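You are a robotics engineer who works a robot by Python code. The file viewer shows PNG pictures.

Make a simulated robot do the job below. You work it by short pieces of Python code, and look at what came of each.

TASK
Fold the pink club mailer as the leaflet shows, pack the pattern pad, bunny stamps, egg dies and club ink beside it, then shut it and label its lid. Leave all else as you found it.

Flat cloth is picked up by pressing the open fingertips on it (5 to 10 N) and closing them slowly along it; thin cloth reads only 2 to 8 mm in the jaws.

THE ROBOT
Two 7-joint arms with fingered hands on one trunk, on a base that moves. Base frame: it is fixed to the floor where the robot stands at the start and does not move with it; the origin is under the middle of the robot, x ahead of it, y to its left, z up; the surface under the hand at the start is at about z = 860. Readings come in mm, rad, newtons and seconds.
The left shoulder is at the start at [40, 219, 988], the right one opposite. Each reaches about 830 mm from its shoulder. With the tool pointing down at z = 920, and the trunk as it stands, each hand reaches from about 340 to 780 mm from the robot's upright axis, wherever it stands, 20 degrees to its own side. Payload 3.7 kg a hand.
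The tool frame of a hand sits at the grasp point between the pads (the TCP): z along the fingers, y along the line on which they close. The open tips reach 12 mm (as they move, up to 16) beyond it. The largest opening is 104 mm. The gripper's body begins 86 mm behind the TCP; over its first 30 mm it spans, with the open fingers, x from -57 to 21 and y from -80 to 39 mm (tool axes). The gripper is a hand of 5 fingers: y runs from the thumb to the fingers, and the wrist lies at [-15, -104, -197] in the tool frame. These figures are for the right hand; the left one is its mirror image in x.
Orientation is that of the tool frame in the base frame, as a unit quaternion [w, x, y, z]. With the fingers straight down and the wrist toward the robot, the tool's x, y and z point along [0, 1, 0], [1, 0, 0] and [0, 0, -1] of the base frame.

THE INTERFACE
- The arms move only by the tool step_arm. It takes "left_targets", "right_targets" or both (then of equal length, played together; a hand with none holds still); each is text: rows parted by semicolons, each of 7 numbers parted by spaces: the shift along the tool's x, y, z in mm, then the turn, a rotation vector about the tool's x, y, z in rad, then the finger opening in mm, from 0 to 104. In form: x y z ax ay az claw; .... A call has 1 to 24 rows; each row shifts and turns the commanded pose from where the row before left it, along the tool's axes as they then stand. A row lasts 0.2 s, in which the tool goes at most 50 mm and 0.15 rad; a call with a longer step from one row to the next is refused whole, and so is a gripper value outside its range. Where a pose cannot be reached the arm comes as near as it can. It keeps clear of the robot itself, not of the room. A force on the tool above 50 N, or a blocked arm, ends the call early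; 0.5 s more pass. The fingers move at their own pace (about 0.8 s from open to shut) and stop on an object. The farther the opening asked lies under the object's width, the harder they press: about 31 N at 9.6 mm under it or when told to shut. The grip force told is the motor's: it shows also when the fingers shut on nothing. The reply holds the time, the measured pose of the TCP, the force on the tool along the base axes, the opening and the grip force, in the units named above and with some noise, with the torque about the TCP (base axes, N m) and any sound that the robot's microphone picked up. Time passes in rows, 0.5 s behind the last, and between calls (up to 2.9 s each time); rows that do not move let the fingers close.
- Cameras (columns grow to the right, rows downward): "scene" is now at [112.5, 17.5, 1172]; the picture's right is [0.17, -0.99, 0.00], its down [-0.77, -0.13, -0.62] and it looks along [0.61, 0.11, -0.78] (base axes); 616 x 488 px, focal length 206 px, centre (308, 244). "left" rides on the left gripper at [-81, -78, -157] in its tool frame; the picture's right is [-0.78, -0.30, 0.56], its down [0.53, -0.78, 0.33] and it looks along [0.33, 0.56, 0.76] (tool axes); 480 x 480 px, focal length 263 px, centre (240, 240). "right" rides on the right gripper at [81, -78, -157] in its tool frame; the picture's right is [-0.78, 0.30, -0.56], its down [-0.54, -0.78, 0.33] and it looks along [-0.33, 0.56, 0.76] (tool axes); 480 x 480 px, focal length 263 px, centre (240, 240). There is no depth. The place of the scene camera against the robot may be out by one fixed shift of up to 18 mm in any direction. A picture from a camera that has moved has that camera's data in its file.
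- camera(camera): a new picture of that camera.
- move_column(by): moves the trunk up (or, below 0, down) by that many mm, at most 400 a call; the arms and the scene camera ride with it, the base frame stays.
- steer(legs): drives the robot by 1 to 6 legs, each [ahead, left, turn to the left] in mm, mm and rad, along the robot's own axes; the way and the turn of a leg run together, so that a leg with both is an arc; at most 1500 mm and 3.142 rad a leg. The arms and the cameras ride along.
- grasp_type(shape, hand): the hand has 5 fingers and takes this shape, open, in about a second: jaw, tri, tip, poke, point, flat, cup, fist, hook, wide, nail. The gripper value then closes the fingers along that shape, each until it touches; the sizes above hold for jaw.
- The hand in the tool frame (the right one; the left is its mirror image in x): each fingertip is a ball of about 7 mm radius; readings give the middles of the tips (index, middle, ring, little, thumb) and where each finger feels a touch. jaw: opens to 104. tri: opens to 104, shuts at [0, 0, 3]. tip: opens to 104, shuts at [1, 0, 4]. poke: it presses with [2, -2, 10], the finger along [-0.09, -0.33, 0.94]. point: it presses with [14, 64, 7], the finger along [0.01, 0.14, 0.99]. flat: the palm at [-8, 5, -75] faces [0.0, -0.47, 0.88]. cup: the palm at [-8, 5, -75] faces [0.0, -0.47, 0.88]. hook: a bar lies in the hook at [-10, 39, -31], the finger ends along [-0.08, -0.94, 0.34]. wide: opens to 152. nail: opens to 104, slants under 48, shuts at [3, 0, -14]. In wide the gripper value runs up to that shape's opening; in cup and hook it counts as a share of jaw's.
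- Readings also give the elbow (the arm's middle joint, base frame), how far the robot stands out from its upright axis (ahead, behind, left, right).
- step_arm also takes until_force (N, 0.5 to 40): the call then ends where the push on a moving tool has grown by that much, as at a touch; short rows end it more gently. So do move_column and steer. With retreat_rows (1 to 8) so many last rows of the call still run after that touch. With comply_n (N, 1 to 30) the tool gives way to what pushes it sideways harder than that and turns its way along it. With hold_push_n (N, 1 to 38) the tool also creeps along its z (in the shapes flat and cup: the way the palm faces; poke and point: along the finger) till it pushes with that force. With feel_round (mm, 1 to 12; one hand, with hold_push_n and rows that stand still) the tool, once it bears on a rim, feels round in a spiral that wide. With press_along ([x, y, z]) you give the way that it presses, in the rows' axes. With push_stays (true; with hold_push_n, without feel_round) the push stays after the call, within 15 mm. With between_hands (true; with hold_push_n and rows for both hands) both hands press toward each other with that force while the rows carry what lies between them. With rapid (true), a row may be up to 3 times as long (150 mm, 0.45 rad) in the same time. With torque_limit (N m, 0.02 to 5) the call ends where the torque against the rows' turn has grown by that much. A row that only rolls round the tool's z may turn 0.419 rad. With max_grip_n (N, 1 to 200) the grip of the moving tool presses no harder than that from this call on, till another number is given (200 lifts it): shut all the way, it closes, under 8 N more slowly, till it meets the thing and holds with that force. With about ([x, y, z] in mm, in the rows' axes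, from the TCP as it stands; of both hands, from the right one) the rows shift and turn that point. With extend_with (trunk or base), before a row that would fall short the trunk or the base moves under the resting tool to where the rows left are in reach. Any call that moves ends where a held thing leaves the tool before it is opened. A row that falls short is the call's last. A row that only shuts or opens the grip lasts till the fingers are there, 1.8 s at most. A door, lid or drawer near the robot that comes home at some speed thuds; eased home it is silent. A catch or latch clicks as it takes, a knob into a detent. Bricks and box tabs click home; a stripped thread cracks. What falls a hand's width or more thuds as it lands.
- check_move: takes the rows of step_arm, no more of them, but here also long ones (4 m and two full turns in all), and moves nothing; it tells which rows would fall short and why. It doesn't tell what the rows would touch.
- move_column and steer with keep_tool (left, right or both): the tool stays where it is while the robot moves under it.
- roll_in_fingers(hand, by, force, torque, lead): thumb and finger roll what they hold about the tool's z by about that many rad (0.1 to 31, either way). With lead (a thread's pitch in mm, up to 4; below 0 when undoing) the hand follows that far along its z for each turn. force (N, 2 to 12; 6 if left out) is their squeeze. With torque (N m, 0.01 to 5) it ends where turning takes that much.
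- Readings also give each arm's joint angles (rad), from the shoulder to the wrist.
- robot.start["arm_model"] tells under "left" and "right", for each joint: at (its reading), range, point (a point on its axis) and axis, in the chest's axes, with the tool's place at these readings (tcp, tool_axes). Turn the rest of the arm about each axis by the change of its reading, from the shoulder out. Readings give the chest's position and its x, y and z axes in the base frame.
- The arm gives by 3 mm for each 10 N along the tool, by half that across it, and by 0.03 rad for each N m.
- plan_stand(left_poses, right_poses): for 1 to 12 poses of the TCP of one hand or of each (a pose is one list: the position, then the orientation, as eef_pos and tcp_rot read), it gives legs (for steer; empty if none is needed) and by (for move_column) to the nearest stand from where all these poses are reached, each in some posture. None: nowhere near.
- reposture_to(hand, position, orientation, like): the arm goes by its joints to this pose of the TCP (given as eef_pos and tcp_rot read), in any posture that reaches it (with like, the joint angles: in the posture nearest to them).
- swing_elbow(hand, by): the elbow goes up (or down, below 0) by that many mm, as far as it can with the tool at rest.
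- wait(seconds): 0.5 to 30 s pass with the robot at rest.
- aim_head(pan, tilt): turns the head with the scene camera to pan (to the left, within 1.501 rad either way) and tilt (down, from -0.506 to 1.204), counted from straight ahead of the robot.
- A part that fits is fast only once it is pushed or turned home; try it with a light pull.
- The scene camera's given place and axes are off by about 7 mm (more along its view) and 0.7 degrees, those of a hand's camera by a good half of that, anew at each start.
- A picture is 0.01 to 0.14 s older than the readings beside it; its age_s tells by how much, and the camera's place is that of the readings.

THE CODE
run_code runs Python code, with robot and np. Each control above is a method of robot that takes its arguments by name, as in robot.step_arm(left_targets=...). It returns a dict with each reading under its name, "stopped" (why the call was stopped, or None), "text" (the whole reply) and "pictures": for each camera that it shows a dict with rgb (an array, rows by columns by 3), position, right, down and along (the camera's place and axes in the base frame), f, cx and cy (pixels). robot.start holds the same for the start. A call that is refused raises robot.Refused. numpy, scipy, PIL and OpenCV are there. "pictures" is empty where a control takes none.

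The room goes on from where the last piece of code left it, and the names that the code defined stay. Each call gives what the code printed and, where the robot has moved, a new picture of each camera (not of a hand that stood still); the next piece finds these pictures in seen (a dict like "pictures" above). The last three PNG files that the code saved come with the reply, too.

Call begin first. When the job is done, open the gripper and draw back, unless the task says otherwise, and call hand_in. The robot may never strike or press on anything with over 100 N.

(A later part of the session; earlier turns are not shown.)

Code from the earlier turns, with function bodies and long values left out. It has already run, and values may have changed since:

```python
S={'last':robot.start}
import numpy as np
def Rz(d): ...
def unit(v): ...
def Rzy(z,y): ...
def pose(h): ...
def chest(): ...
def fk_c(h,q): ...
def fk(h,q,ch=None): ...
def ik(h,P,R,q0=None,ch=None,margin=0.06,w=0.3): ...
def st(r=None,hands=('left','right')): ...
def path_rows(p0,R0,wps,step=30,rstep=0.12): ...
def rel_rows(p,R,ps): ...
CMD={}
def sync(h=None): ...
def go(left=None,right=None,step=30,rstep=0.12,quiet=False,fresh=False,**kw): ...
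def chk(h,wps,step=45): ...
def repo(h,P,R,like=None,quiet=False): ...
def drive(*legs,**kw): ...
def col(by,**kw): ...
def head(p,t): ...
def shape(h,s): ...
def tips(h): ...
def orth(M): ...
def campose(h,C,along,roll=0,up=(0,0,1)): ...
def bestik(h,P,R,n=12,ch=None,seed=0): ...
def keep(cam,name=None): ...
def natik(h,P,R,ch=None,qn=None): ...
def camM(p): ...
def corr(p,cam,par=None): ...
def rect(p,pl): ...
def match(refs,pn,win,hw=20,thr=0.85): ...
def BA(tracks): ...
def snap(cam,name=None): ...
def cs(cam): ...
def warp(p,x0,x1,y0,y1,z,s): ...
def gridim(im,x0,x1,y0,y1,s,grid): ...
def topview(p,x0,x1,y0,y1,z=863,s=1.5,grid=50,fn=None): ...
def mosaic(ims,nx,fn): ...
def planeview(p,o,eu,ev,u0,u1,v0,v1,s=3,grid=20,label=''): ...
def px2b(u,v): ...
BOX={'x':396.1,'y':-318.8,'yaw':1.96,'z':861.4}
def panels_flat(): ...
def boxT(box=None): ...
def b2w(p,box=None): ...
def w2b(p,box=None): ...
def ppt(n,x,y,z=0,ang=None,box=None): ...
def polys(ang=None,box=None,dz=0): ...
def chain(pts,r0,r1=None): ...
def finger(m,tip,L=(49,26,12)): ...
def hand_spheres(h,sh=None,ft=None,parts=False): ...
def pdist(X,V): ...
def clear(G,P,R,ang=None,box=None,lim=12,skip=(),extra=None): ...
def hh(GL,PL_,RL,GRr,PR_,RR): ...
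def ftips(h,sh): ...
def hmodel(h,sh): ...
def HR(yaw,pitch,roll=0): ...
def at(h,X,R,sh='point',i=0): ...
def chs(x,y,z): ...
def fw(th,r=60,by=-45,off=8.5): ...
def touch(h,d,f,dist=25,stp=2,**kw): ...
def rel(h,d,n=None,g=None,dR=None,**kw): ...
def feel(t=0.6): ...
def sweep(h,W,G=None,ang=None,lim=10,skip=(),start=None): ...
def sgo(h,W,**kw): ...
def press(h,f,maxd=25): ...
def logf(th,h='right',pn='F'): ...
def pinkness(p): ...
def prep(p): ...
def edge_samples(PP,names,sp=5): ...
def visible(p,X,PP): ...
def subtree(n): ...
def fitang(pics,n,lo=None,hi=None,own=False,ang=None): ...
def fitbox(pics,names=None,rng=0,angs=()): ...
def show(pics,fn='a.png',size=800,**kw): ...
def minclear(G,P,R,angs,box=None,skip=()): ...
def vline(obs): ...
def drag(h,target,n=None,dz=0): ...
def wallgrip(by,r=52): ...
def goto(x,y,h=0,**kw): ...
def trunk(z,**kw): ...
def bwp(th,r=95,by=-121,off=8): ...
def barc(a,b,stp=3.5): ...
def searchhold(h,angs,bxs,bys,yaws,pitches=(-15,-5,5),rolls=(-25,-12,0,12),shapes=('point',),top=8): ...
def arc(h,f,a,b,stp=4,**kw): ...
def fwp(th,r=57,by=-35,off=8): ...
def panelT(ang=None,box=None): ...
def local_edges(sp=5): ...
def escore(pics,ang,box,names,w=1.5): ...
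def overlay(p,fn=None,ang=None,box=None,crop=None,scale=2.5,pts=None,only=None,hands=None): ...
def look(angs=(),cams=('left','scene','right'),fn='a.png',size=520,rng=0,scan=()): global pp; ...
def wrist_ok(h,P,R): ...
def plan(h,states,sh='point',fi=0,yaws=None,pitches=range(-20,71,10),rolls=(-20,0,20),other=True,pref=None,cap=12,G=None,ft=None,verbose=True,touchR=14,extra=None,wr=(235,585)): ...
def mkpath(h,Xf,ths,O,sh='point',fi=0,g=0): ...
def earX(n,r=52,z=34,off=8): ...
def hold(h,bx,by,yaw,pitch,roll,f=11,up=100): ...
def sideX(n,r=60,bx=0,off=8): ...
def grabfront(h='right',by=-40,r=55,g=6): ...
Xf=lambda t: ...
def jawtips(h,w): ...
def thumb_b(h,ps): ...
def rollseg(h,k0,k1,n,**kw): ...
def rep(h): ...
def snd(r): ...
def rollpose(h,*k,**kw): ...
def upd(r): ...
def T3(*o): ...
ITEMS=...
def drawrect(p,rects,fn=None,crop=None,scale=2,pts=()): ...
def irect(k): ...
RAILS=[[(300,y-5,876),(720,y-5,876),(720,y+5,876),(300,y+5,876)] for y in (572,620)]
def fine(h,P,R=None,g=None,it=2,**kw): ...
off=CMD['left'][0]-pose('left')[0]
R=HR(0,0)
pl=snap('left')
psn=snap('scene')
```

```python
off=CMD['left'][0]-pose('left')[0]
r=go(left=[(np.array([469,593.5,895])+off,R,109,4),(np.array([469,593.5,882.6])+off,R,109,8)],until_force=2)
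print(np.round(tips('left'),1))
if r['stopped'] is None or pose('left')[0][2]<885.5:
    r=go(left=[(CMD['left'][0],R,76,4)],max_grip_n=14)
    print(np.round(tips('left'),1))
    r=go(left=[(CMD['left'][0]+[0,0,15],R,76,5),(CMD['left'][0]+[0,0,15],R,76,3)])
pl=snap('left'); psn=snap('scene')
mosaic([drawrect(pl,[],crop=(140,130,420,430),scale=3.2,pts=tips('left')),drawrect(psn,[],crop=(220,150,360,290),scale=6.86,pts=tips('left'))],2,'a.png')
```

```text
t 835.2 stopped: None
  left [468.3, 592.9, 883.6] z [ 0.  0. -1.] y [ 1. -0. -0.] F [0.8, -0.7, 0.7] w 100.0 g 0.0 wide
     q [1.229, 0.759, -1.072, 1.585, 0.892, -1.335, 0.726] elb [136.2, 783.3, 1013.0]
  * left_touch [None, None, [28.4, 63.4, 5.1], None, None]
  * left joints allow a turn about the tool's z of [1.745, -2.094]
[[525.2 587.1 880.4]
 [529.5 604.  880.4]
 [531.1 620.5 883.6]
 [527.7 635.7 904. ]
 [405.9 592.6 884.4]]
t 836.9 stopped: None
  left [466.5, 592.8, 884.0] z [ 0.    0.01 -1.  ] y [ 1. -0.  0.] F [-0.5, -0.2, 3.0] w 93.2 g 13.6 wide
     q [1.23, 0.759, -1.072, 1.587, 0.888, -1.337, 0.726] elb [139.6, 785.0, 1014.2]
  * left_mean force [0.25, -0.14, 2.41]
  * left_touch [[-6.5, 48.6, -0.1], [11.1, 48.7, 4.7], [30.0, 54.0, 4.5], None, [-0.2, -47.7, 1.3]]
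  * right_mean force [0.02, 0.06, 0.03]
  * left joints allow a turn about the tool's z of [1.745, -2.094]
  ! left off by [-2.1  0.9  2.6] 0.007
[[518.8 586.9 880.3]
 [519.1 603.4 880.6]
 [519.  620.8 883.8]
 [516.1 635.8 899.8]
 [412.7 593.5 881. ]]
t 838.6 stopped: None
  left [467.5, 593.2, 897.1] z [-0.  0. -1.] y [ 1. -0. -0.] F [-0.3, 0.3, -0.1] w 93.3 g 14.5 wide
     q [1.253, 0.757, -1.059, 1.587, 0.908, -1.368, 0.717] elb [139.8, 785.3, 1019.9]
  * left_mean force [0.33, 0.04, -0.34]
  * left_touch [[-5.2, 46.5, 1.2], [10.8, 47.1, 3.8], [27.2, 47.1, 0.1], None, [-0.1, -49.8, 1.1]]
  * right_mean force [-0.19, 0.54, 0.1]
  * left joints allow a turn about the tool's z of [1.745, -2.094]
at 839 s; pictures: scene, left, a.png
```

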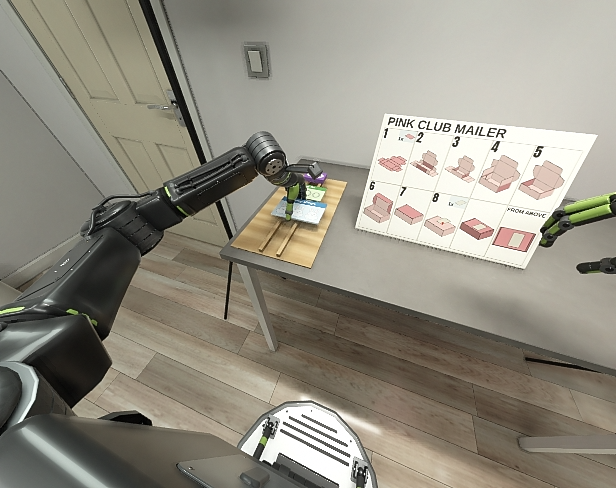

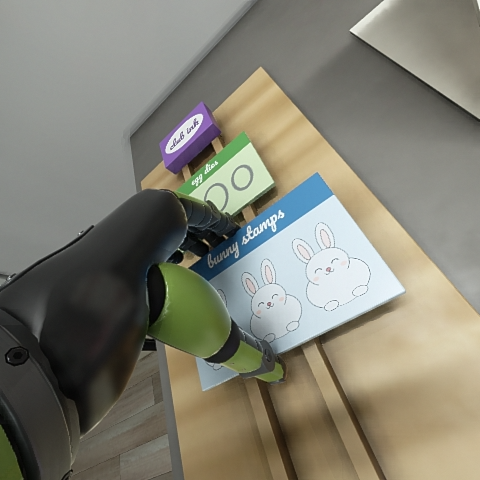

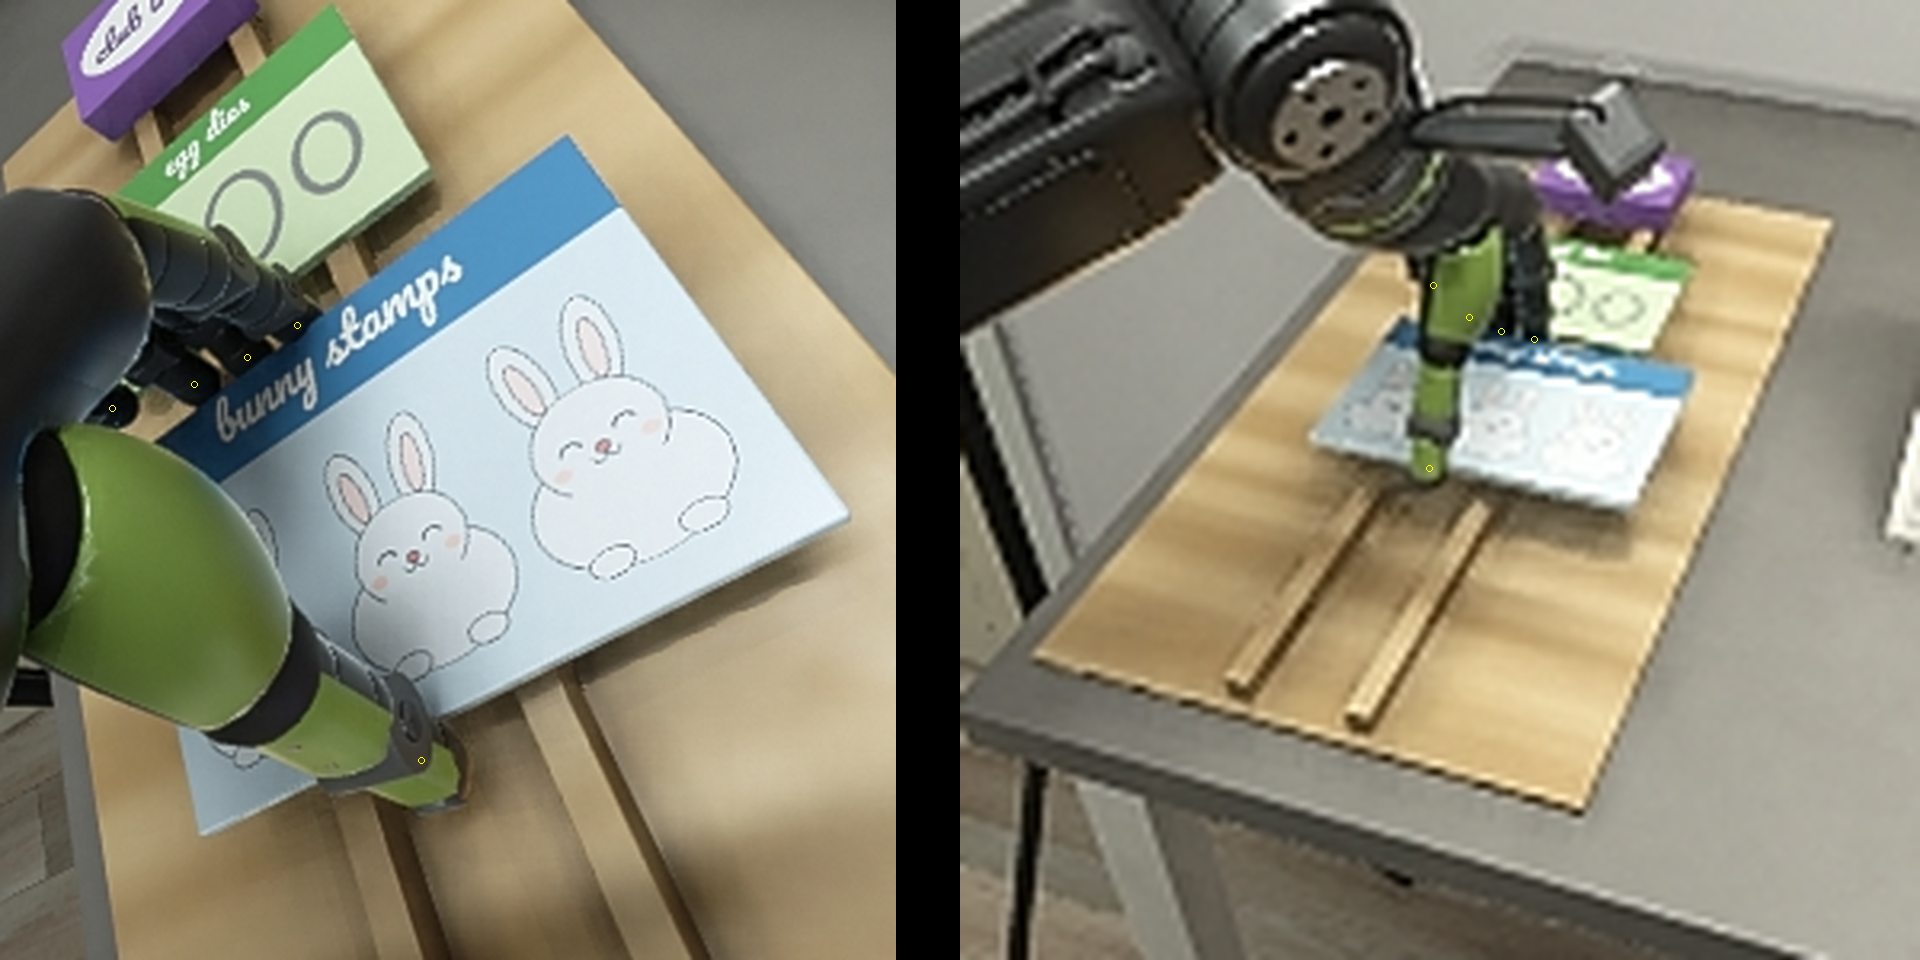

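```python
r=go(left=[(np.array([467,594,930.]),R,76,4),(np.array([325,585,1010.]),R,76,9)],quiet=True)
print(r.get('left_touch'))
goto(-153,-440,0)
print(S['last'].get('left_touch'))
head(0.15,0.8)
look(rng=4)
R=HR(BOX['yaw'],0)
W=[(b2w([-15,13,145]),R,76),(b2w([-2,13,120]),R,76,3),(b2w([-2,13,88]),R,76,4)]
r=sgo('left',W,step=15,quiet=True)
fine('left',b2w([-2,13,88]))
look(size=640); print(S['last'].get('left_touch'))
```

```text
! left off by [-2.4  1.1  1.6] 0.005
[[-5.7, 47.1, 0.8], [10.8, 46.7, 4.2], [27.7, 47.1, 0.6], None, [0.0, -48.8, 0.8]]
base [-162.5, -439.8, -0.026] None
[[-5.8, 47.6, 0.9], [10.5, 46.5, 4.7], [27.2, 47.9, 0.8], None, [0.0, -49.3, 0.9]]
box {'x': 378.03, 'y': -346.16, 'yaw': -4.73, 'z': 861.4} {} score 16784
  ! left off by [-2.2 -0.9 -1. ] 0.005
left at [ 376.  -333.3  950.3]
box {'x': 382.2, 'y': -345.78, 'yaw': -5.22, 'z': 861.4} {} score 14663
[[-5.6, 45.9, 1.0], [10.8, 46.5, 5.2], [26.7, 45.8, 0.6], None, [-0.1, -49.5, 1.4]]
at 853 s; pictures: scene, right, left, a.png
```

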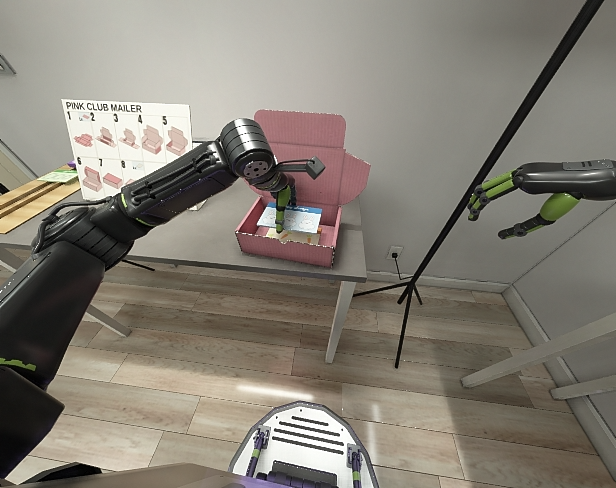

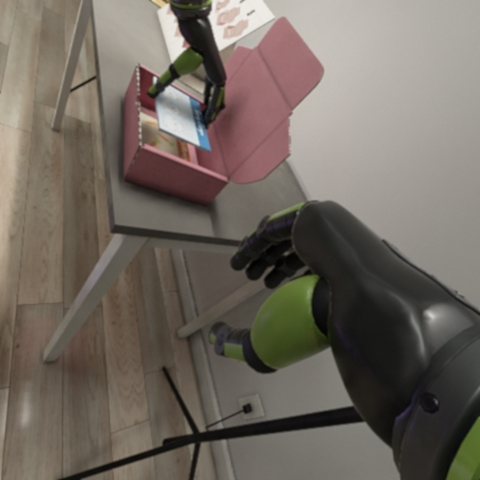

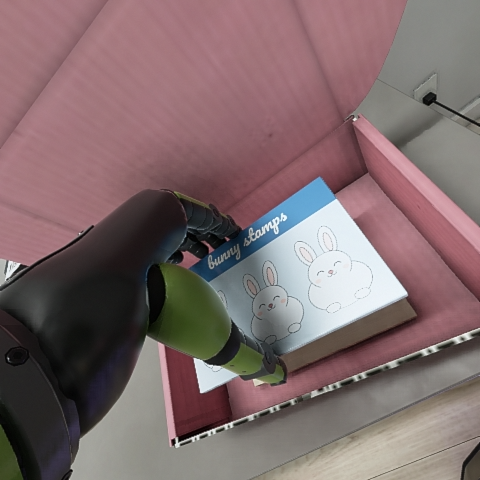

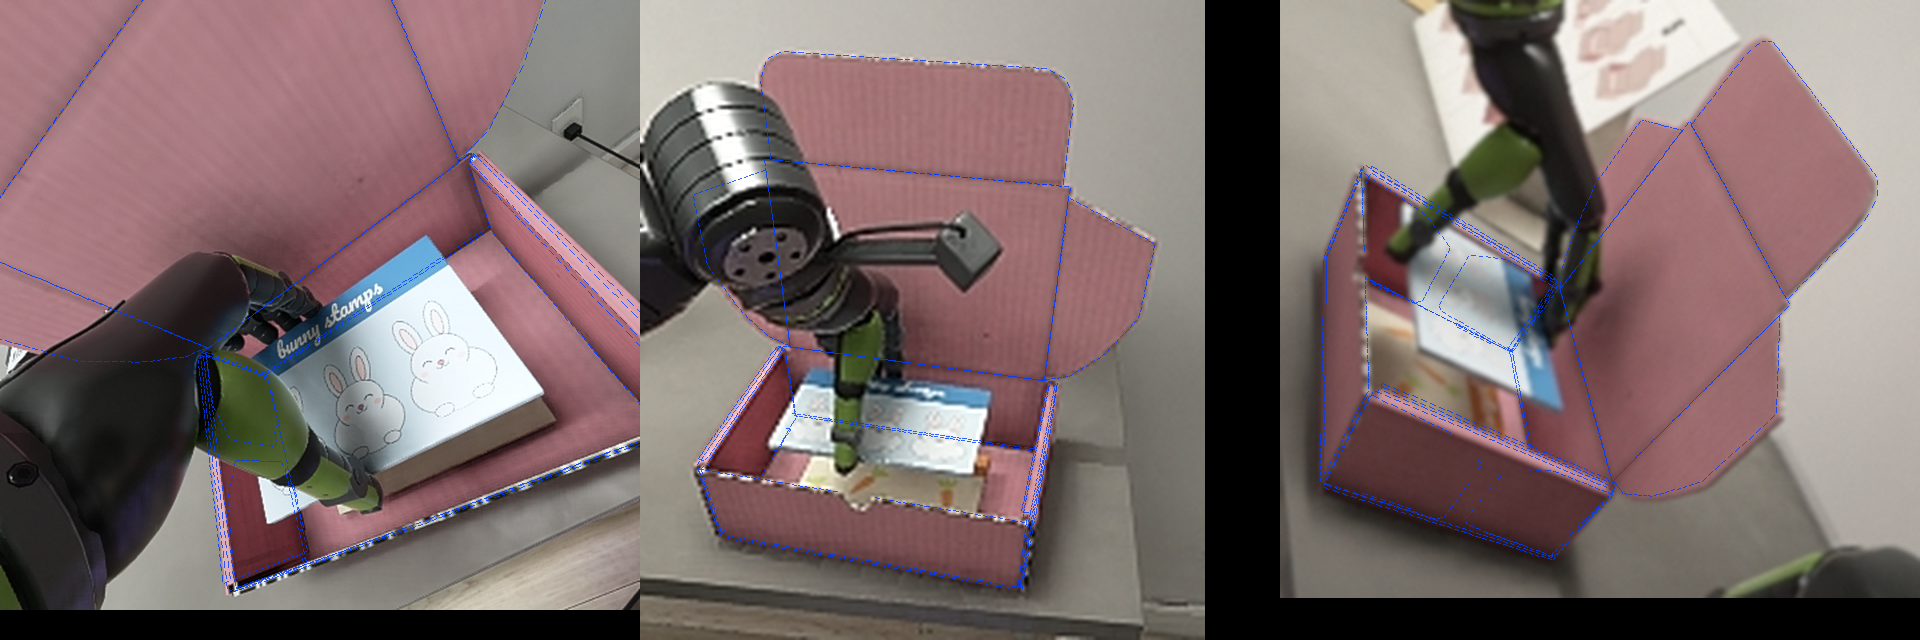

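```python
def place(by,z,g,gopen,bx=-2):
    off=CMD['left'][0]-pose('left')[0]; R=CMD['left'][1]
    r=go(left=[(b2w([bx,by,max(60,z+15)])+off,R,g,5),(b2w([bx,by,z+10])+off,R,g,6),(b2w([bx,by,z-6])+off,R,g,9)],until_force=2.5)
    P=w2b(pose('left')[0]); print(np.round(P,1),[np.round(w2b(t),1) for t in tips('left')])
    if P[2]>z+5: print('stopped high'); return False
    r=go(left=[(CMD['left'][0]+[0,0,1.0],R,gopen,4)],quiet=True); print(r.get('left_touch'),r['left_gripper_width'])
    r=go(left=[(CMD['left'][0]+[0,0,20],R,gopen,5)],until_force=5,quiet=True); print(r['stopped'],r.get('left_touch'))
    r=go(left=[(b2w([-5,by,110]),R,gopen,5),(b2w([-50,30,150]),R,gopen,3)],quiet=True)
    return True
place(13,20,76,104,-2.5)
look(size=640)
```

```text
t 857.1 stopped: stopped in row 18 (left hand): the force on the tool changed by as much as was asked; the commanded pose now lies on the row's line, as far along as the tool got
  left [380.7, -334.0, 883.3] z [ 0.  0. -1.] y [ 1.   -0.08  0.  ] F [0.0, 0.8, 0.1] w 93.3 g 14.2 wide
     q [1.222, 0.611, -1.138, 1.829, 0.787, -1.517, 1.002] elb [142.2, -59.5, 1004.8]
  * left_touch [[-6.6, 45.9, 0.1], [10.0, 48.5, 7.4], [27.4, 46.2, 1.5], None, [0.6, -50.1, 1.4]]
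  * left joints allow a turn about the tool's z of [2.618, -2.618]
  * stopped in row 18 (left hand) the force on the tool changed by as much as was asked; the commanded pose now lies on the row's line, as far along as the tool got
  ! left off by [-1.  -1.2  8.1] 0.005
[-2.6 11.6 21.9] [array([48.5,  6.2, 17.2]), array([48.9, 22.9, 17.7]), array([50. , 39.4, 22. ]), array([46.4, 55.4, 37.3]), array([-57.4,  10.5,  18. ])]
None 100.6
  ! left off by [-0.8  2.1 -1.1] 0.004
None None
box {'x': 379.03, 'y': -348.12, 'yaw': -4.64, 'z': 861.4} {} score 20756
at 863 s; pictures: scene, left, a.png
```

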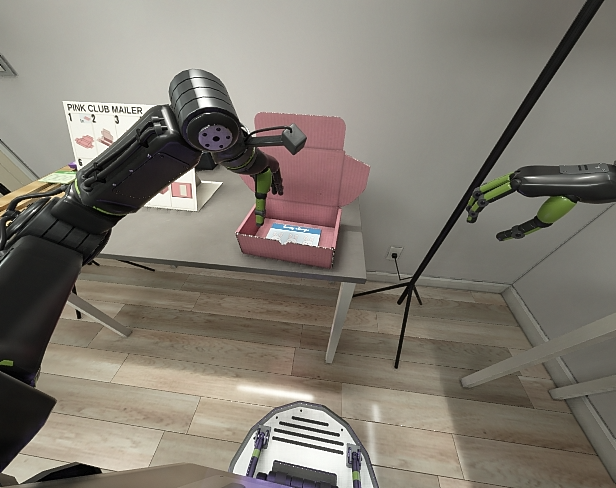

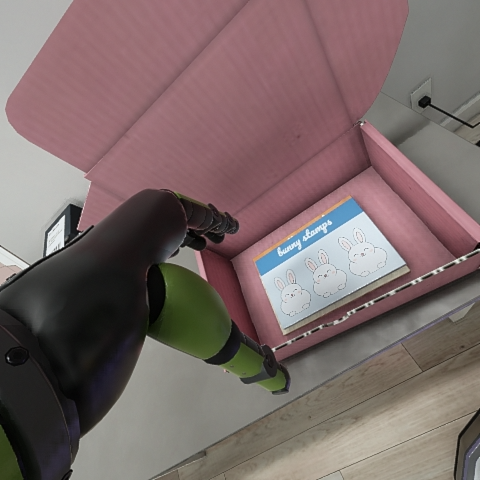

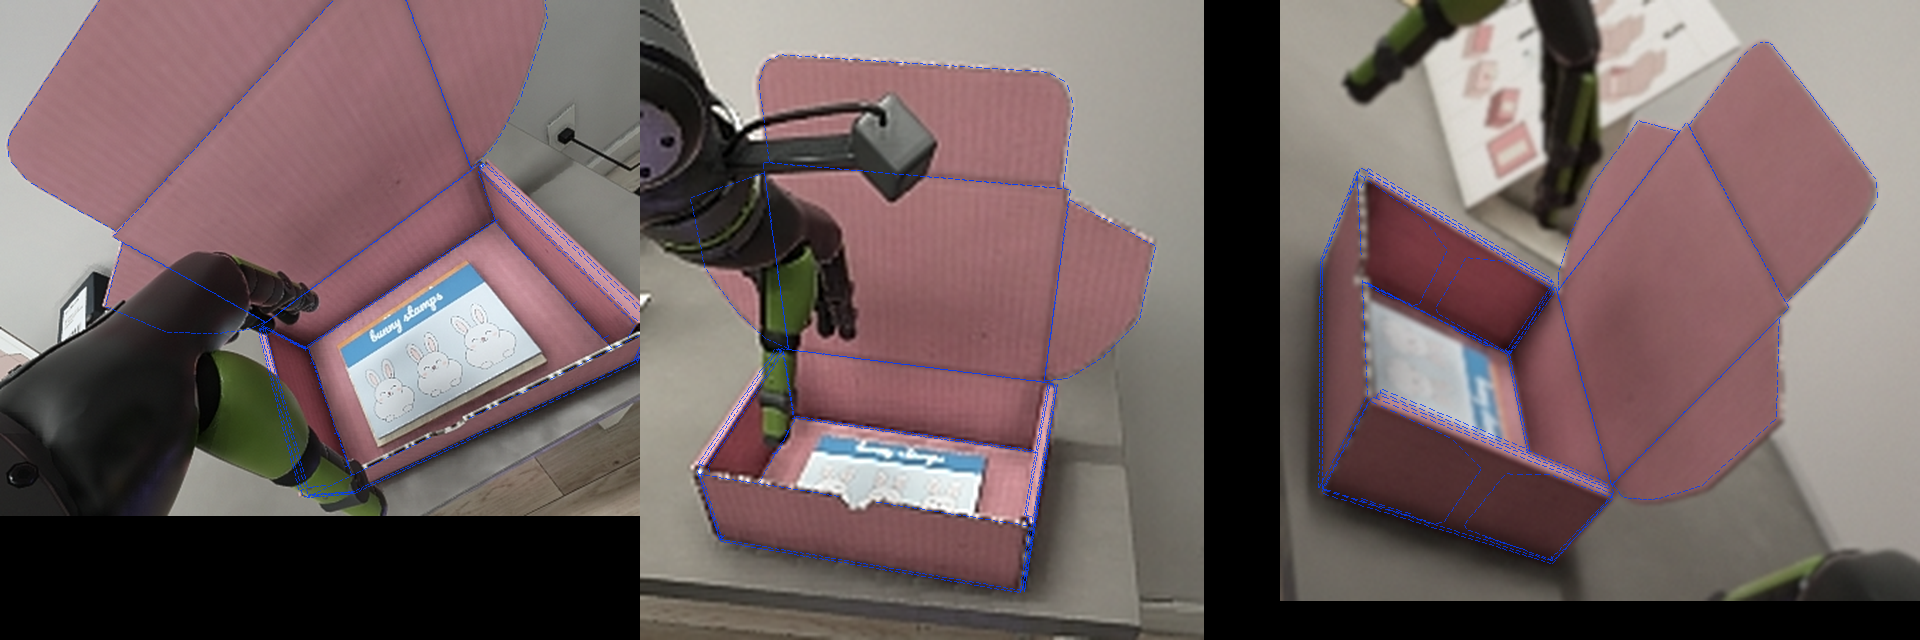

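```python
go(left=[(np.array([310,-215,1010.]),HR(0,0),97)],quiet=True)
goto(-153,370,0); goto(-70,370,0)
head(0.35,0.8)
R=HR(0,0)
sgo('left',[(np.array([550,597,960.]),R,97),(np.array([586.5,597,915.]),R,97,4)],quiet=True)
fine('left',[586.5,597,915])
pl=snap('left'); psn=snap('scene'); ITEMS.pop('stamps',None)
mosaic([drawrect(pl,[irect(k) for k in ITEMS]+RAILS,crop=(120,100,440,420),scale=3,pts=tips('left')),drawrect(psn,[irect(k) for k in ITEMS],crop=(220,130,360,270),scale=6.86,pts=tips('left'))],2,'a.png')
st()
```

```text
base [-168.1, 371.2, 0.009] None
base [-72.9, 366.6, -0.0] None
  ! left off by [-1.8  1.6  1.8] 0.005
  ! left off by [-1.9 -1.4  2.3] 0.005
  ! left off by [-1.4  0.4  3.2] 0.005
left at [587.  598.8 915.9]
t 875.3 stopped: None
  left [587.0, 598.8, 915.9] z [ 0. -0. -1.] y [1. 0. 0.] F [0.5, -0.1, -0.1] w 96.6 g 0.0 wide
     q [1.311, 0.59, -1.007, 1.281, 0.885, -1.34, 0.559] elb [237.2, 749.1, 1028.2]
  right [392.7, 91.0, 1033.9] z [ 0.12  0.23 -0.97] y [0.48 0.84 0.26] F [-0.3, -0.2, 0.0] w 40.5 g 0.0 jaw
     q [1.227, 1.218, -0.754, 1.735, 2.002, -1.292, -0.529] elb [90.7, -143.1, 1062.2]
  * left joints allow a turn about the tool's z of [1.222, -1.571]
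at 875 s; pictures: scene, right, left, a.png
```

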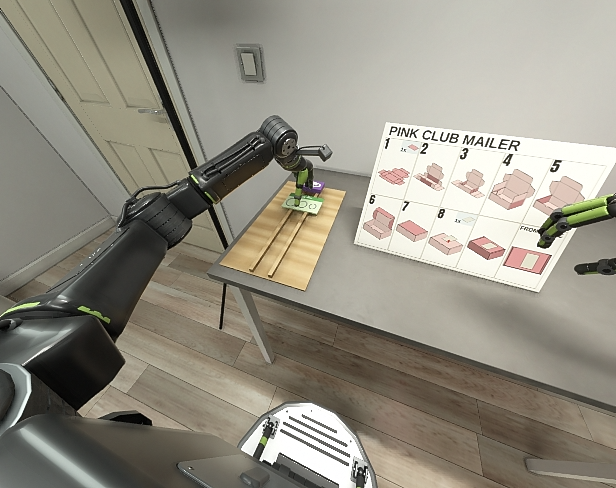

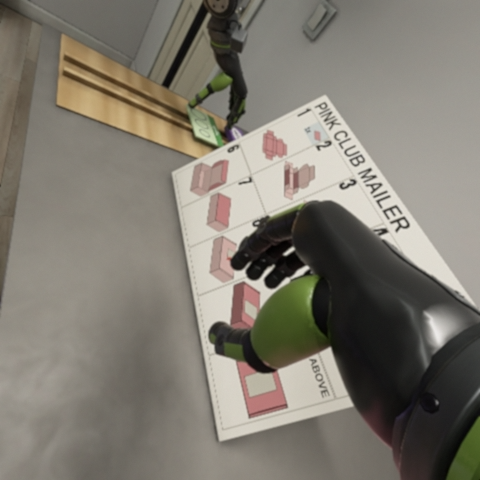

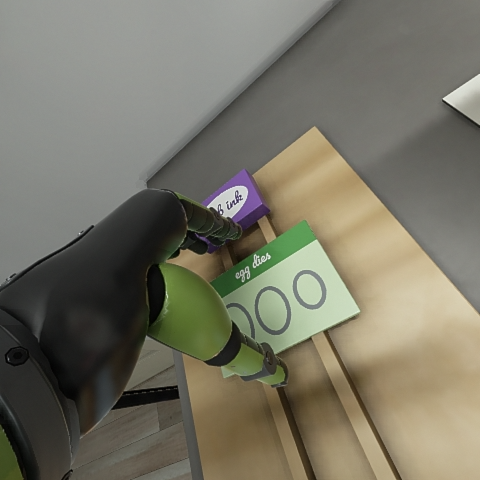

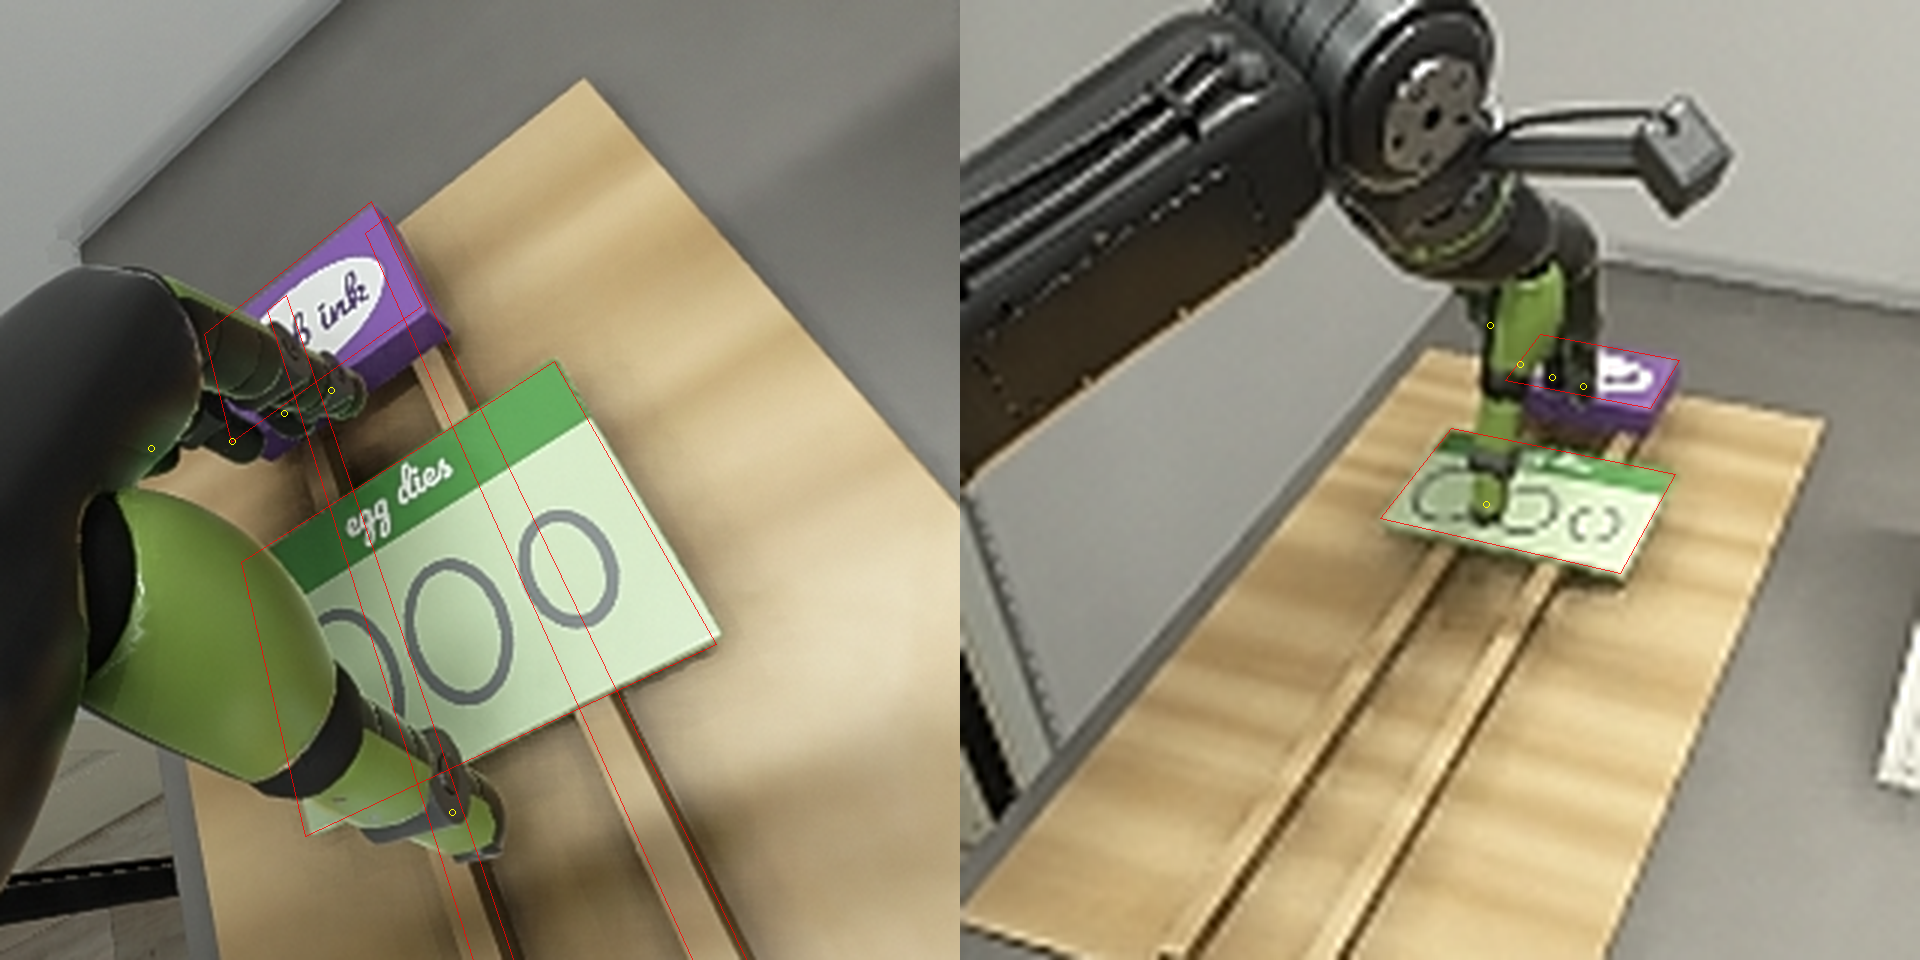

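```python
off=CMD['left'][0]-pose('left')[0]
r=go(left=[(np.array([587,597.5,895])+off,R,97,4),(np.array([587,597.5,882.3])+off,R,97,8)],until_force=2)
print(np.round(tips('left'),1))
if pose('left')[0][2]<885.5:
    r=go(left=[(CMD['left'][0],R,64,4)],max_grip_n=12)
    print(np.round(tips('left'),1))
    r=go(left=[(CMD['left'][0]+[0,0,15],R,64,5),(CMD['left'][0]+[0,0,15],R,64,3)])
pl=snap('left'); psn=snap('scene')
mosaic([drawrect(pl,[],crop=(140,130,420,430),scale=3.2,pts=tips('left')),drawrect(psn,[],crop=(220,130,360,270),scale=6.86,pts=tips('left'))],2,'a.png')
```

```text
t 878.4 stopped: stopped in row 12 (left hand): the force on the tool changed by as much as was asked; the commanded pose now lies on the row's line, as far along as the tool got
  left [587.0, 598.0, 883.7] z [ 0.01  0.   -1.  ] y [1.   0.   0.01] F [0.5, -0.5, 1.2] w 96.6 g 0.1 wide
     q [1.25, 0.595, -1.012, 1.29, 0.852, -1.286, 0.576] elb [228.5, 752.1, 1011.6]
  * left_touch [None, None, [32.0, 59.5, 6.9], None, None]
  * left joints allow a turn about the tool's z of [1.222, -1.571]
  * stopped in row 12 (left hand) the force on the tool changed by as much as was asked; the commanded pose now lies on the row's line, as far along as the tool got
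  ! left off by [-1.4  0.9  4.6] 0.007
[[639.8 592.7 879.9]
 [643.  609.6 879.7]
 [642.3 626.3 884.2]
 [642.6 641.3 901.5]
 [530.5 598.  880.8]]
t 879.7 stopped: None
  left [586.0, 597.4, 883.9] z [ 0.  0. -1.] y [ 1.   -0.01  0.  ] F [-0.6, 0.0, 2.6] w 79.6 g 11.5 wide
     q [1.253, 0.592, -1.012, 1.283, 0.859, -1.288, 0.562] elb [232.5, 749.0, 1010.2]
  * left_touch [[-5.9, 43.1, 4.2], [11.2, 42.4, 4.1], [30.2, 46.1, 5.7], None, [-1.2, -40.9, 3.6]]
  * left joints allow a turn about the tool's z of [1.222, -1.571]
[[633.5 591.2 880.5]
 [634.1 608.  880.5]
 [633.1 624.6 884.2]
 [630.1 639.7 897.7]
 [540.1 597.  880.3]]
t 881.4 stopped: None
  left [586.0, 597.9, 898.6] z [-0.01  0.   -1.  ] y [ 1.   -0.01 -0.01] F [0.4, 0.5, 0.5] w 79.7 g 11.9 wide
     q [1.278, 0.586, -1.004, 1.278, 0.873, -1.318, 0.552] elb [233.2, 750.5, 1020.1]
  * left_mean force [-0.2, 0.01, -0.76]
  * left_touch [[-4.7, 42.8, 4.1], [11.0, 43.5, 3.5], [28.1, 41.3, 3.6], None, [-0.3, -40.7, 3.1]]
  * right_mean force [-0.27, 0.27, -0.3]
  * left joints allow a turn about the tool's z of [1.222, -1.571]
at 881 s; pictures: scene, left, a.png
```

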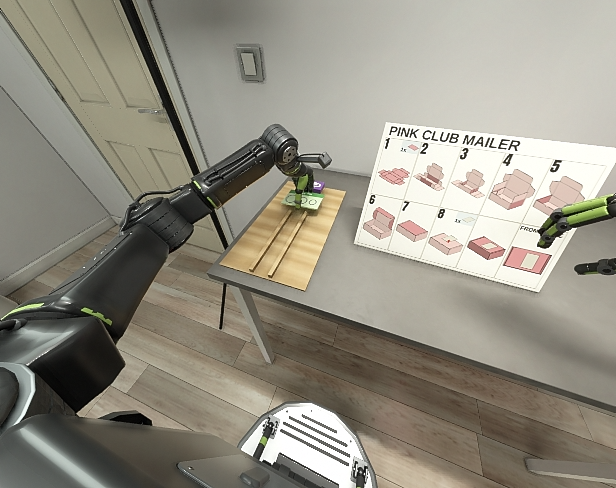

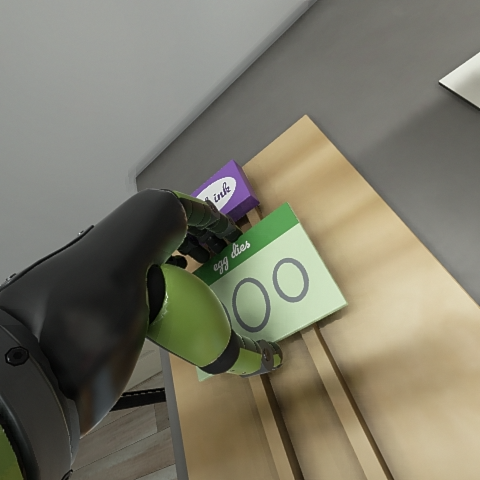

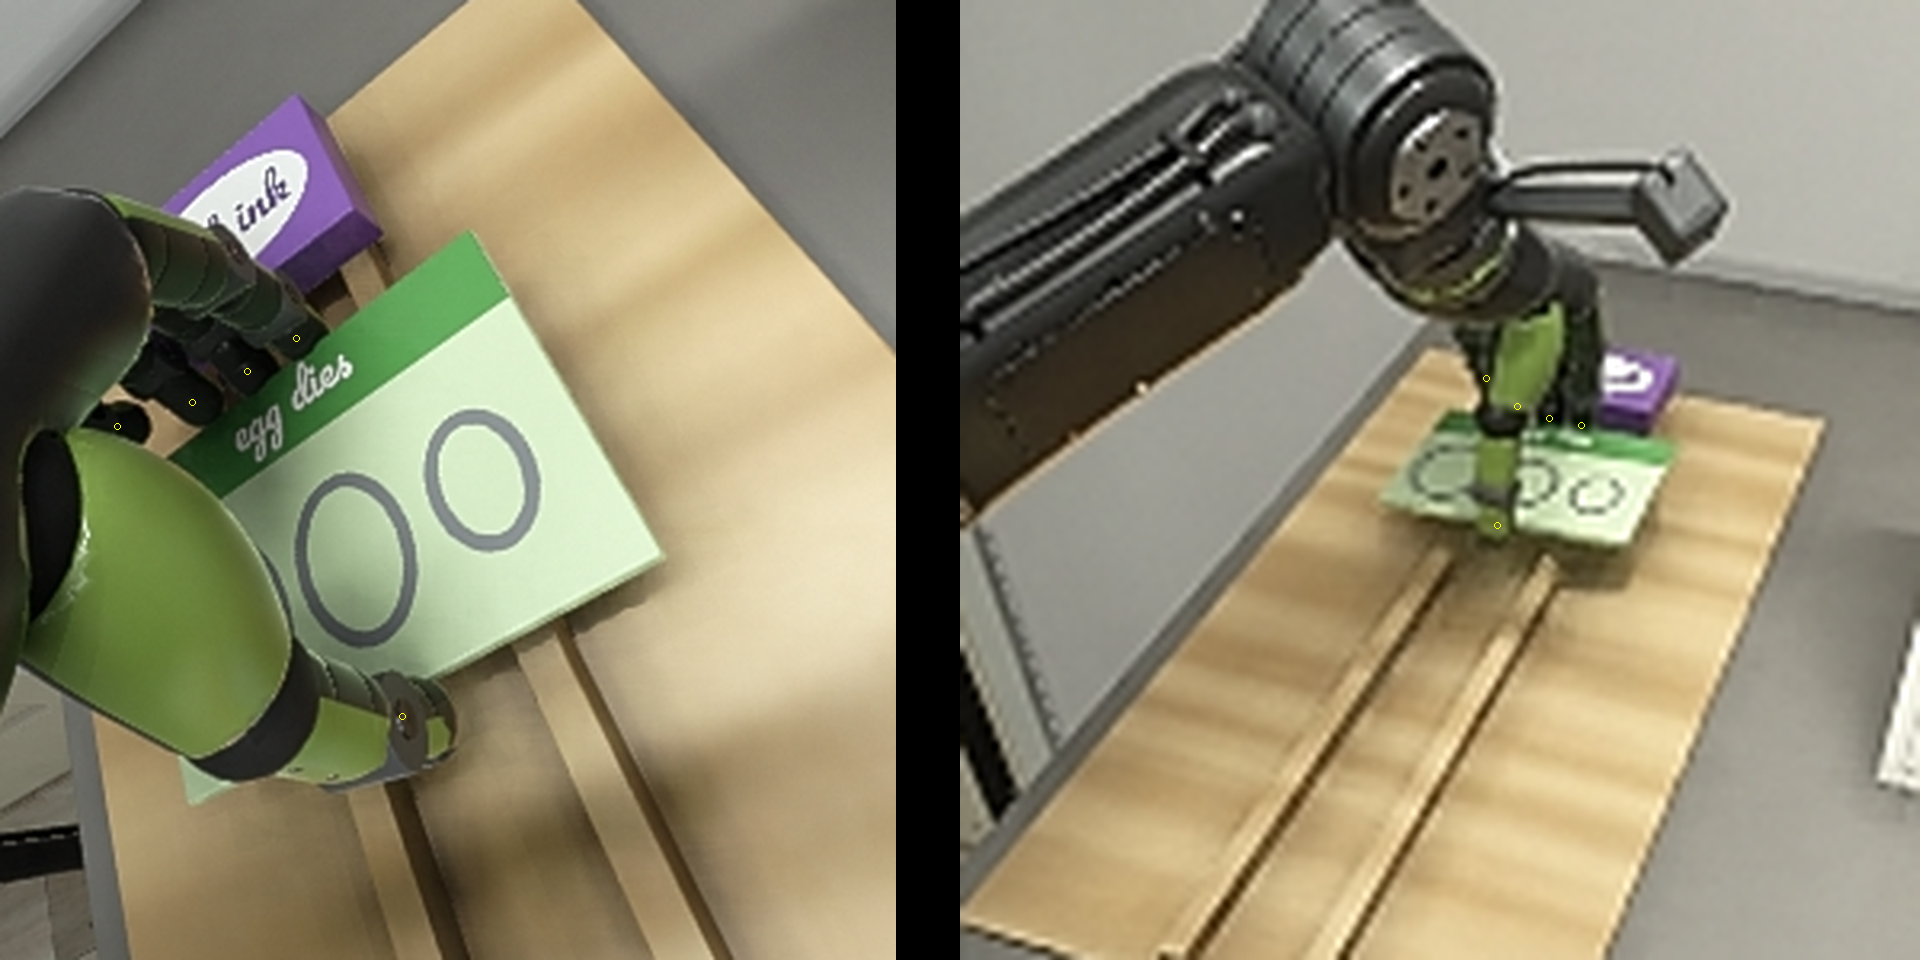

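```python
r=go(left=[(np.array([580,597,930.]),R,64,4),(np.array([405,585,1010.]),R,64,10)],quiet=True)
print(r.get('left_touch'))
goto(-153,370,0); goto(-153,-440,0)
print(S['last'].get('left_touch'))
head(0.15,0.8)
look(rng=4)
R=HR(BOX['yaw'],0)
W=[(b2w([-15,-1,145]),R,64),(b2w([-1,-1,120]),R,64,3),(b2w([-1,-1,88]),R,64,4)]
r=sgo('left',W,step=15,quiet=True)
look(size=640); print(S['last'].get('left_touch'))
```

```text
[[-4.6, 43.6, 4.0], [10.3, 41.5, 3.6], [27.2, 41.6, 3.7], None, [0.3, -42.1, 1.5]]
base [-154.9, 370.9, -0.001] None
base [-150.3, -422.8, -0.005] None
[[-6.3, 42.0, 3.5], [10.7, 41.8, 3.8], [27.8, 41.7, 3.6], None, [0.1, -42.5, 3.4]]
box {'x': 379.03, 'y': -347.18, 'yaw': -4.79, 'z': 861.4} {} score 18074
  ! left off by [ 0.5 -4.   2. ] 0.004
box {'x': 380.24, 'y': -349.01, 'yaw': -4.71, 'z': 861.4} {} score 17970
[[-6.2, 41.7, 4.1], [10.2, 41.7, 3.7], [26.2, 42.5, 3.6], None, [-0.3, -42.7, 2.7]]
at 897 s; pictures: scene, right, left, a.png
```

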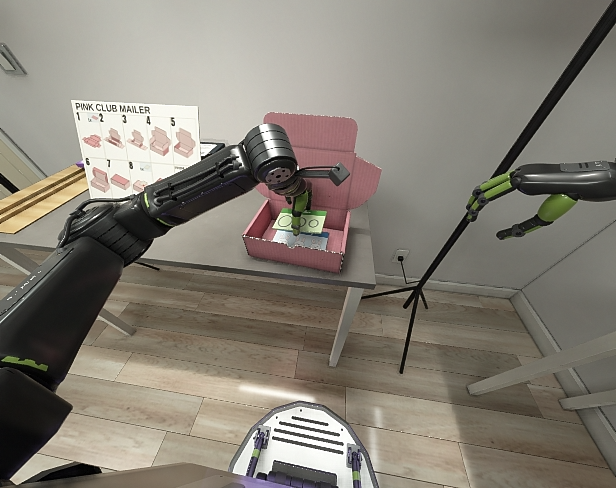

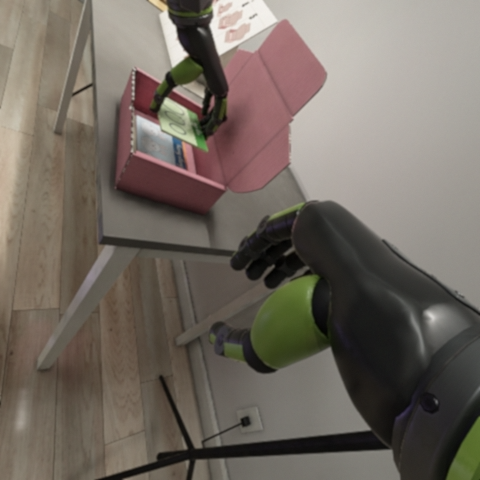

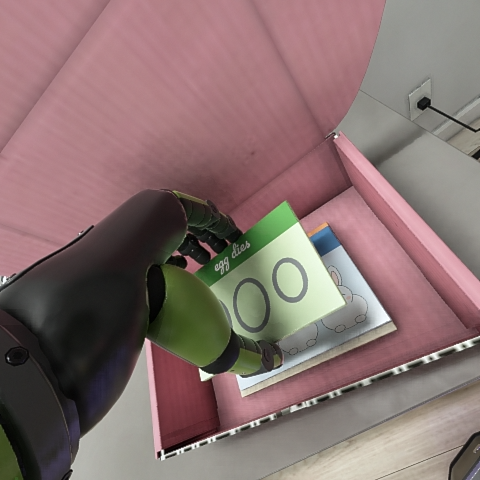

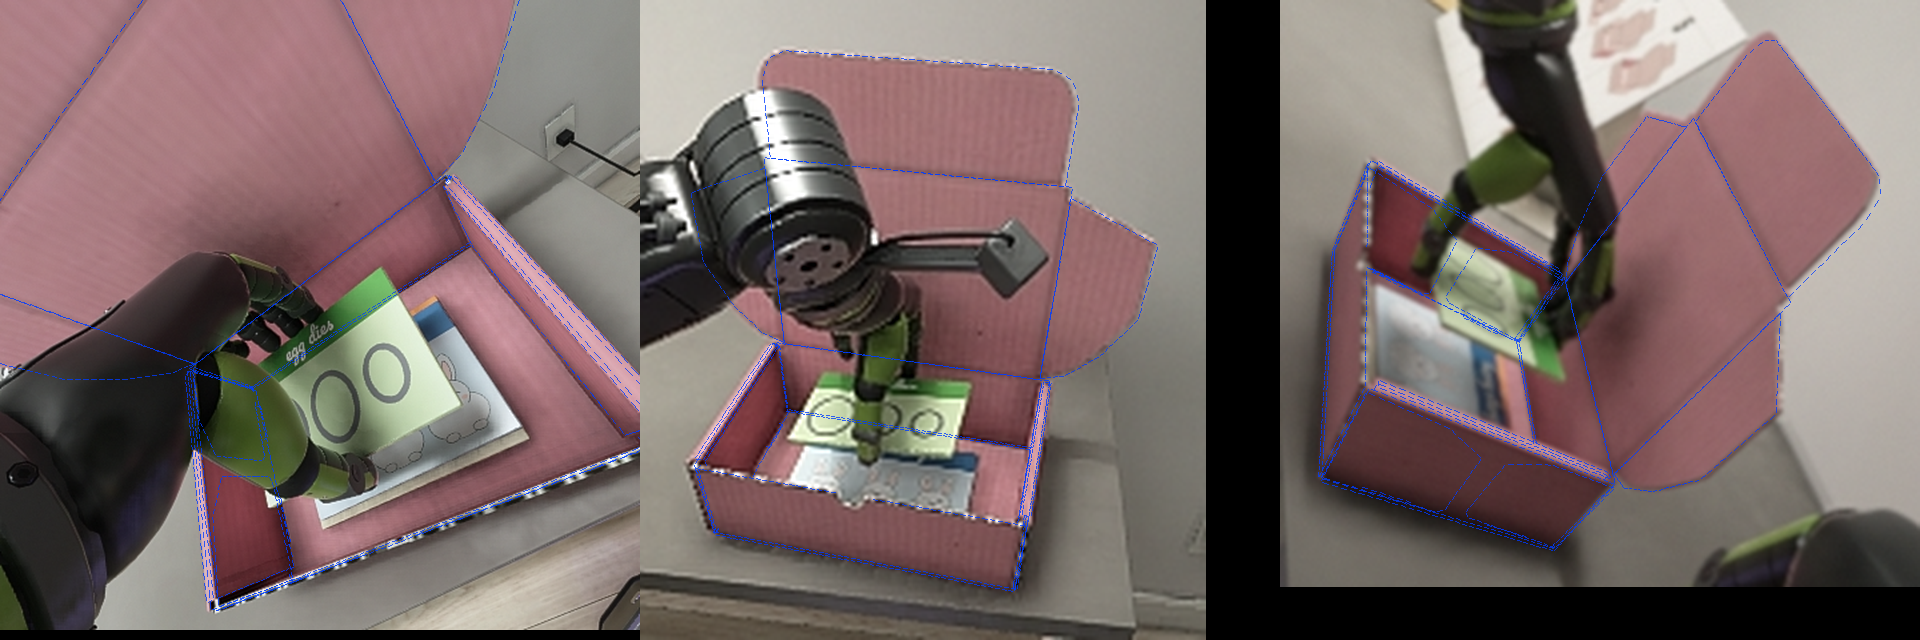

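```python
place(0,28,64,93,-1.5)
look(size=640)
```

```text
t 901.1 stopped: stopped in row 19 (left hand): the force on the tool changed by as much as was asked; the commanded pose now lies on the row's line, as far along as the tool got
  left [378.3, -347.3, 887.5] z [ 0.  0. -1.] y [ 1.   -0.09  0.  ] F [1.4, -0.6, 0.9] w 78.9 g 12.5 wide
     q [1.243, 0.529, -1.171, 1.845, 0.766, -1.562, 1.059] elb [162.7, -63.2, 1005.7]
  * left_touch [[-6.2, 43.3, 4.8], [10.4, 41.9, 3.8], [28.1, 42.0, 3.3], None, [0.1, -42.5, 2.4]]
  * left joints allow a turn about the tool's z of [2.618, -2.443]
  * stopped in row 19 (left hand) the force on the tool changed by as much as was asked; the commanded pose now lies on the row's line, as far along as the tool got
  ! left off by [ 0.  -2.4  6.1] 0.005
[-2.1  1.5 26.1] [array([45.3, -4.6, 22.5]), array([45.1, 10.5, 22. ]), array([43.3, 29.9, 26.3]), array([42. , 43.9, 40. ]), array([-49.3,   1. ,  22.9])]
  ! left off by [-2.4 -0.3 -2.5] 0.003
None 92.6
None None
box {'x': 378.88, 'y': -347.21, 'yaw': -4.64, 'z': 861.4} {} score 21239
at 906 s; pictures: scene, left, a.png
```

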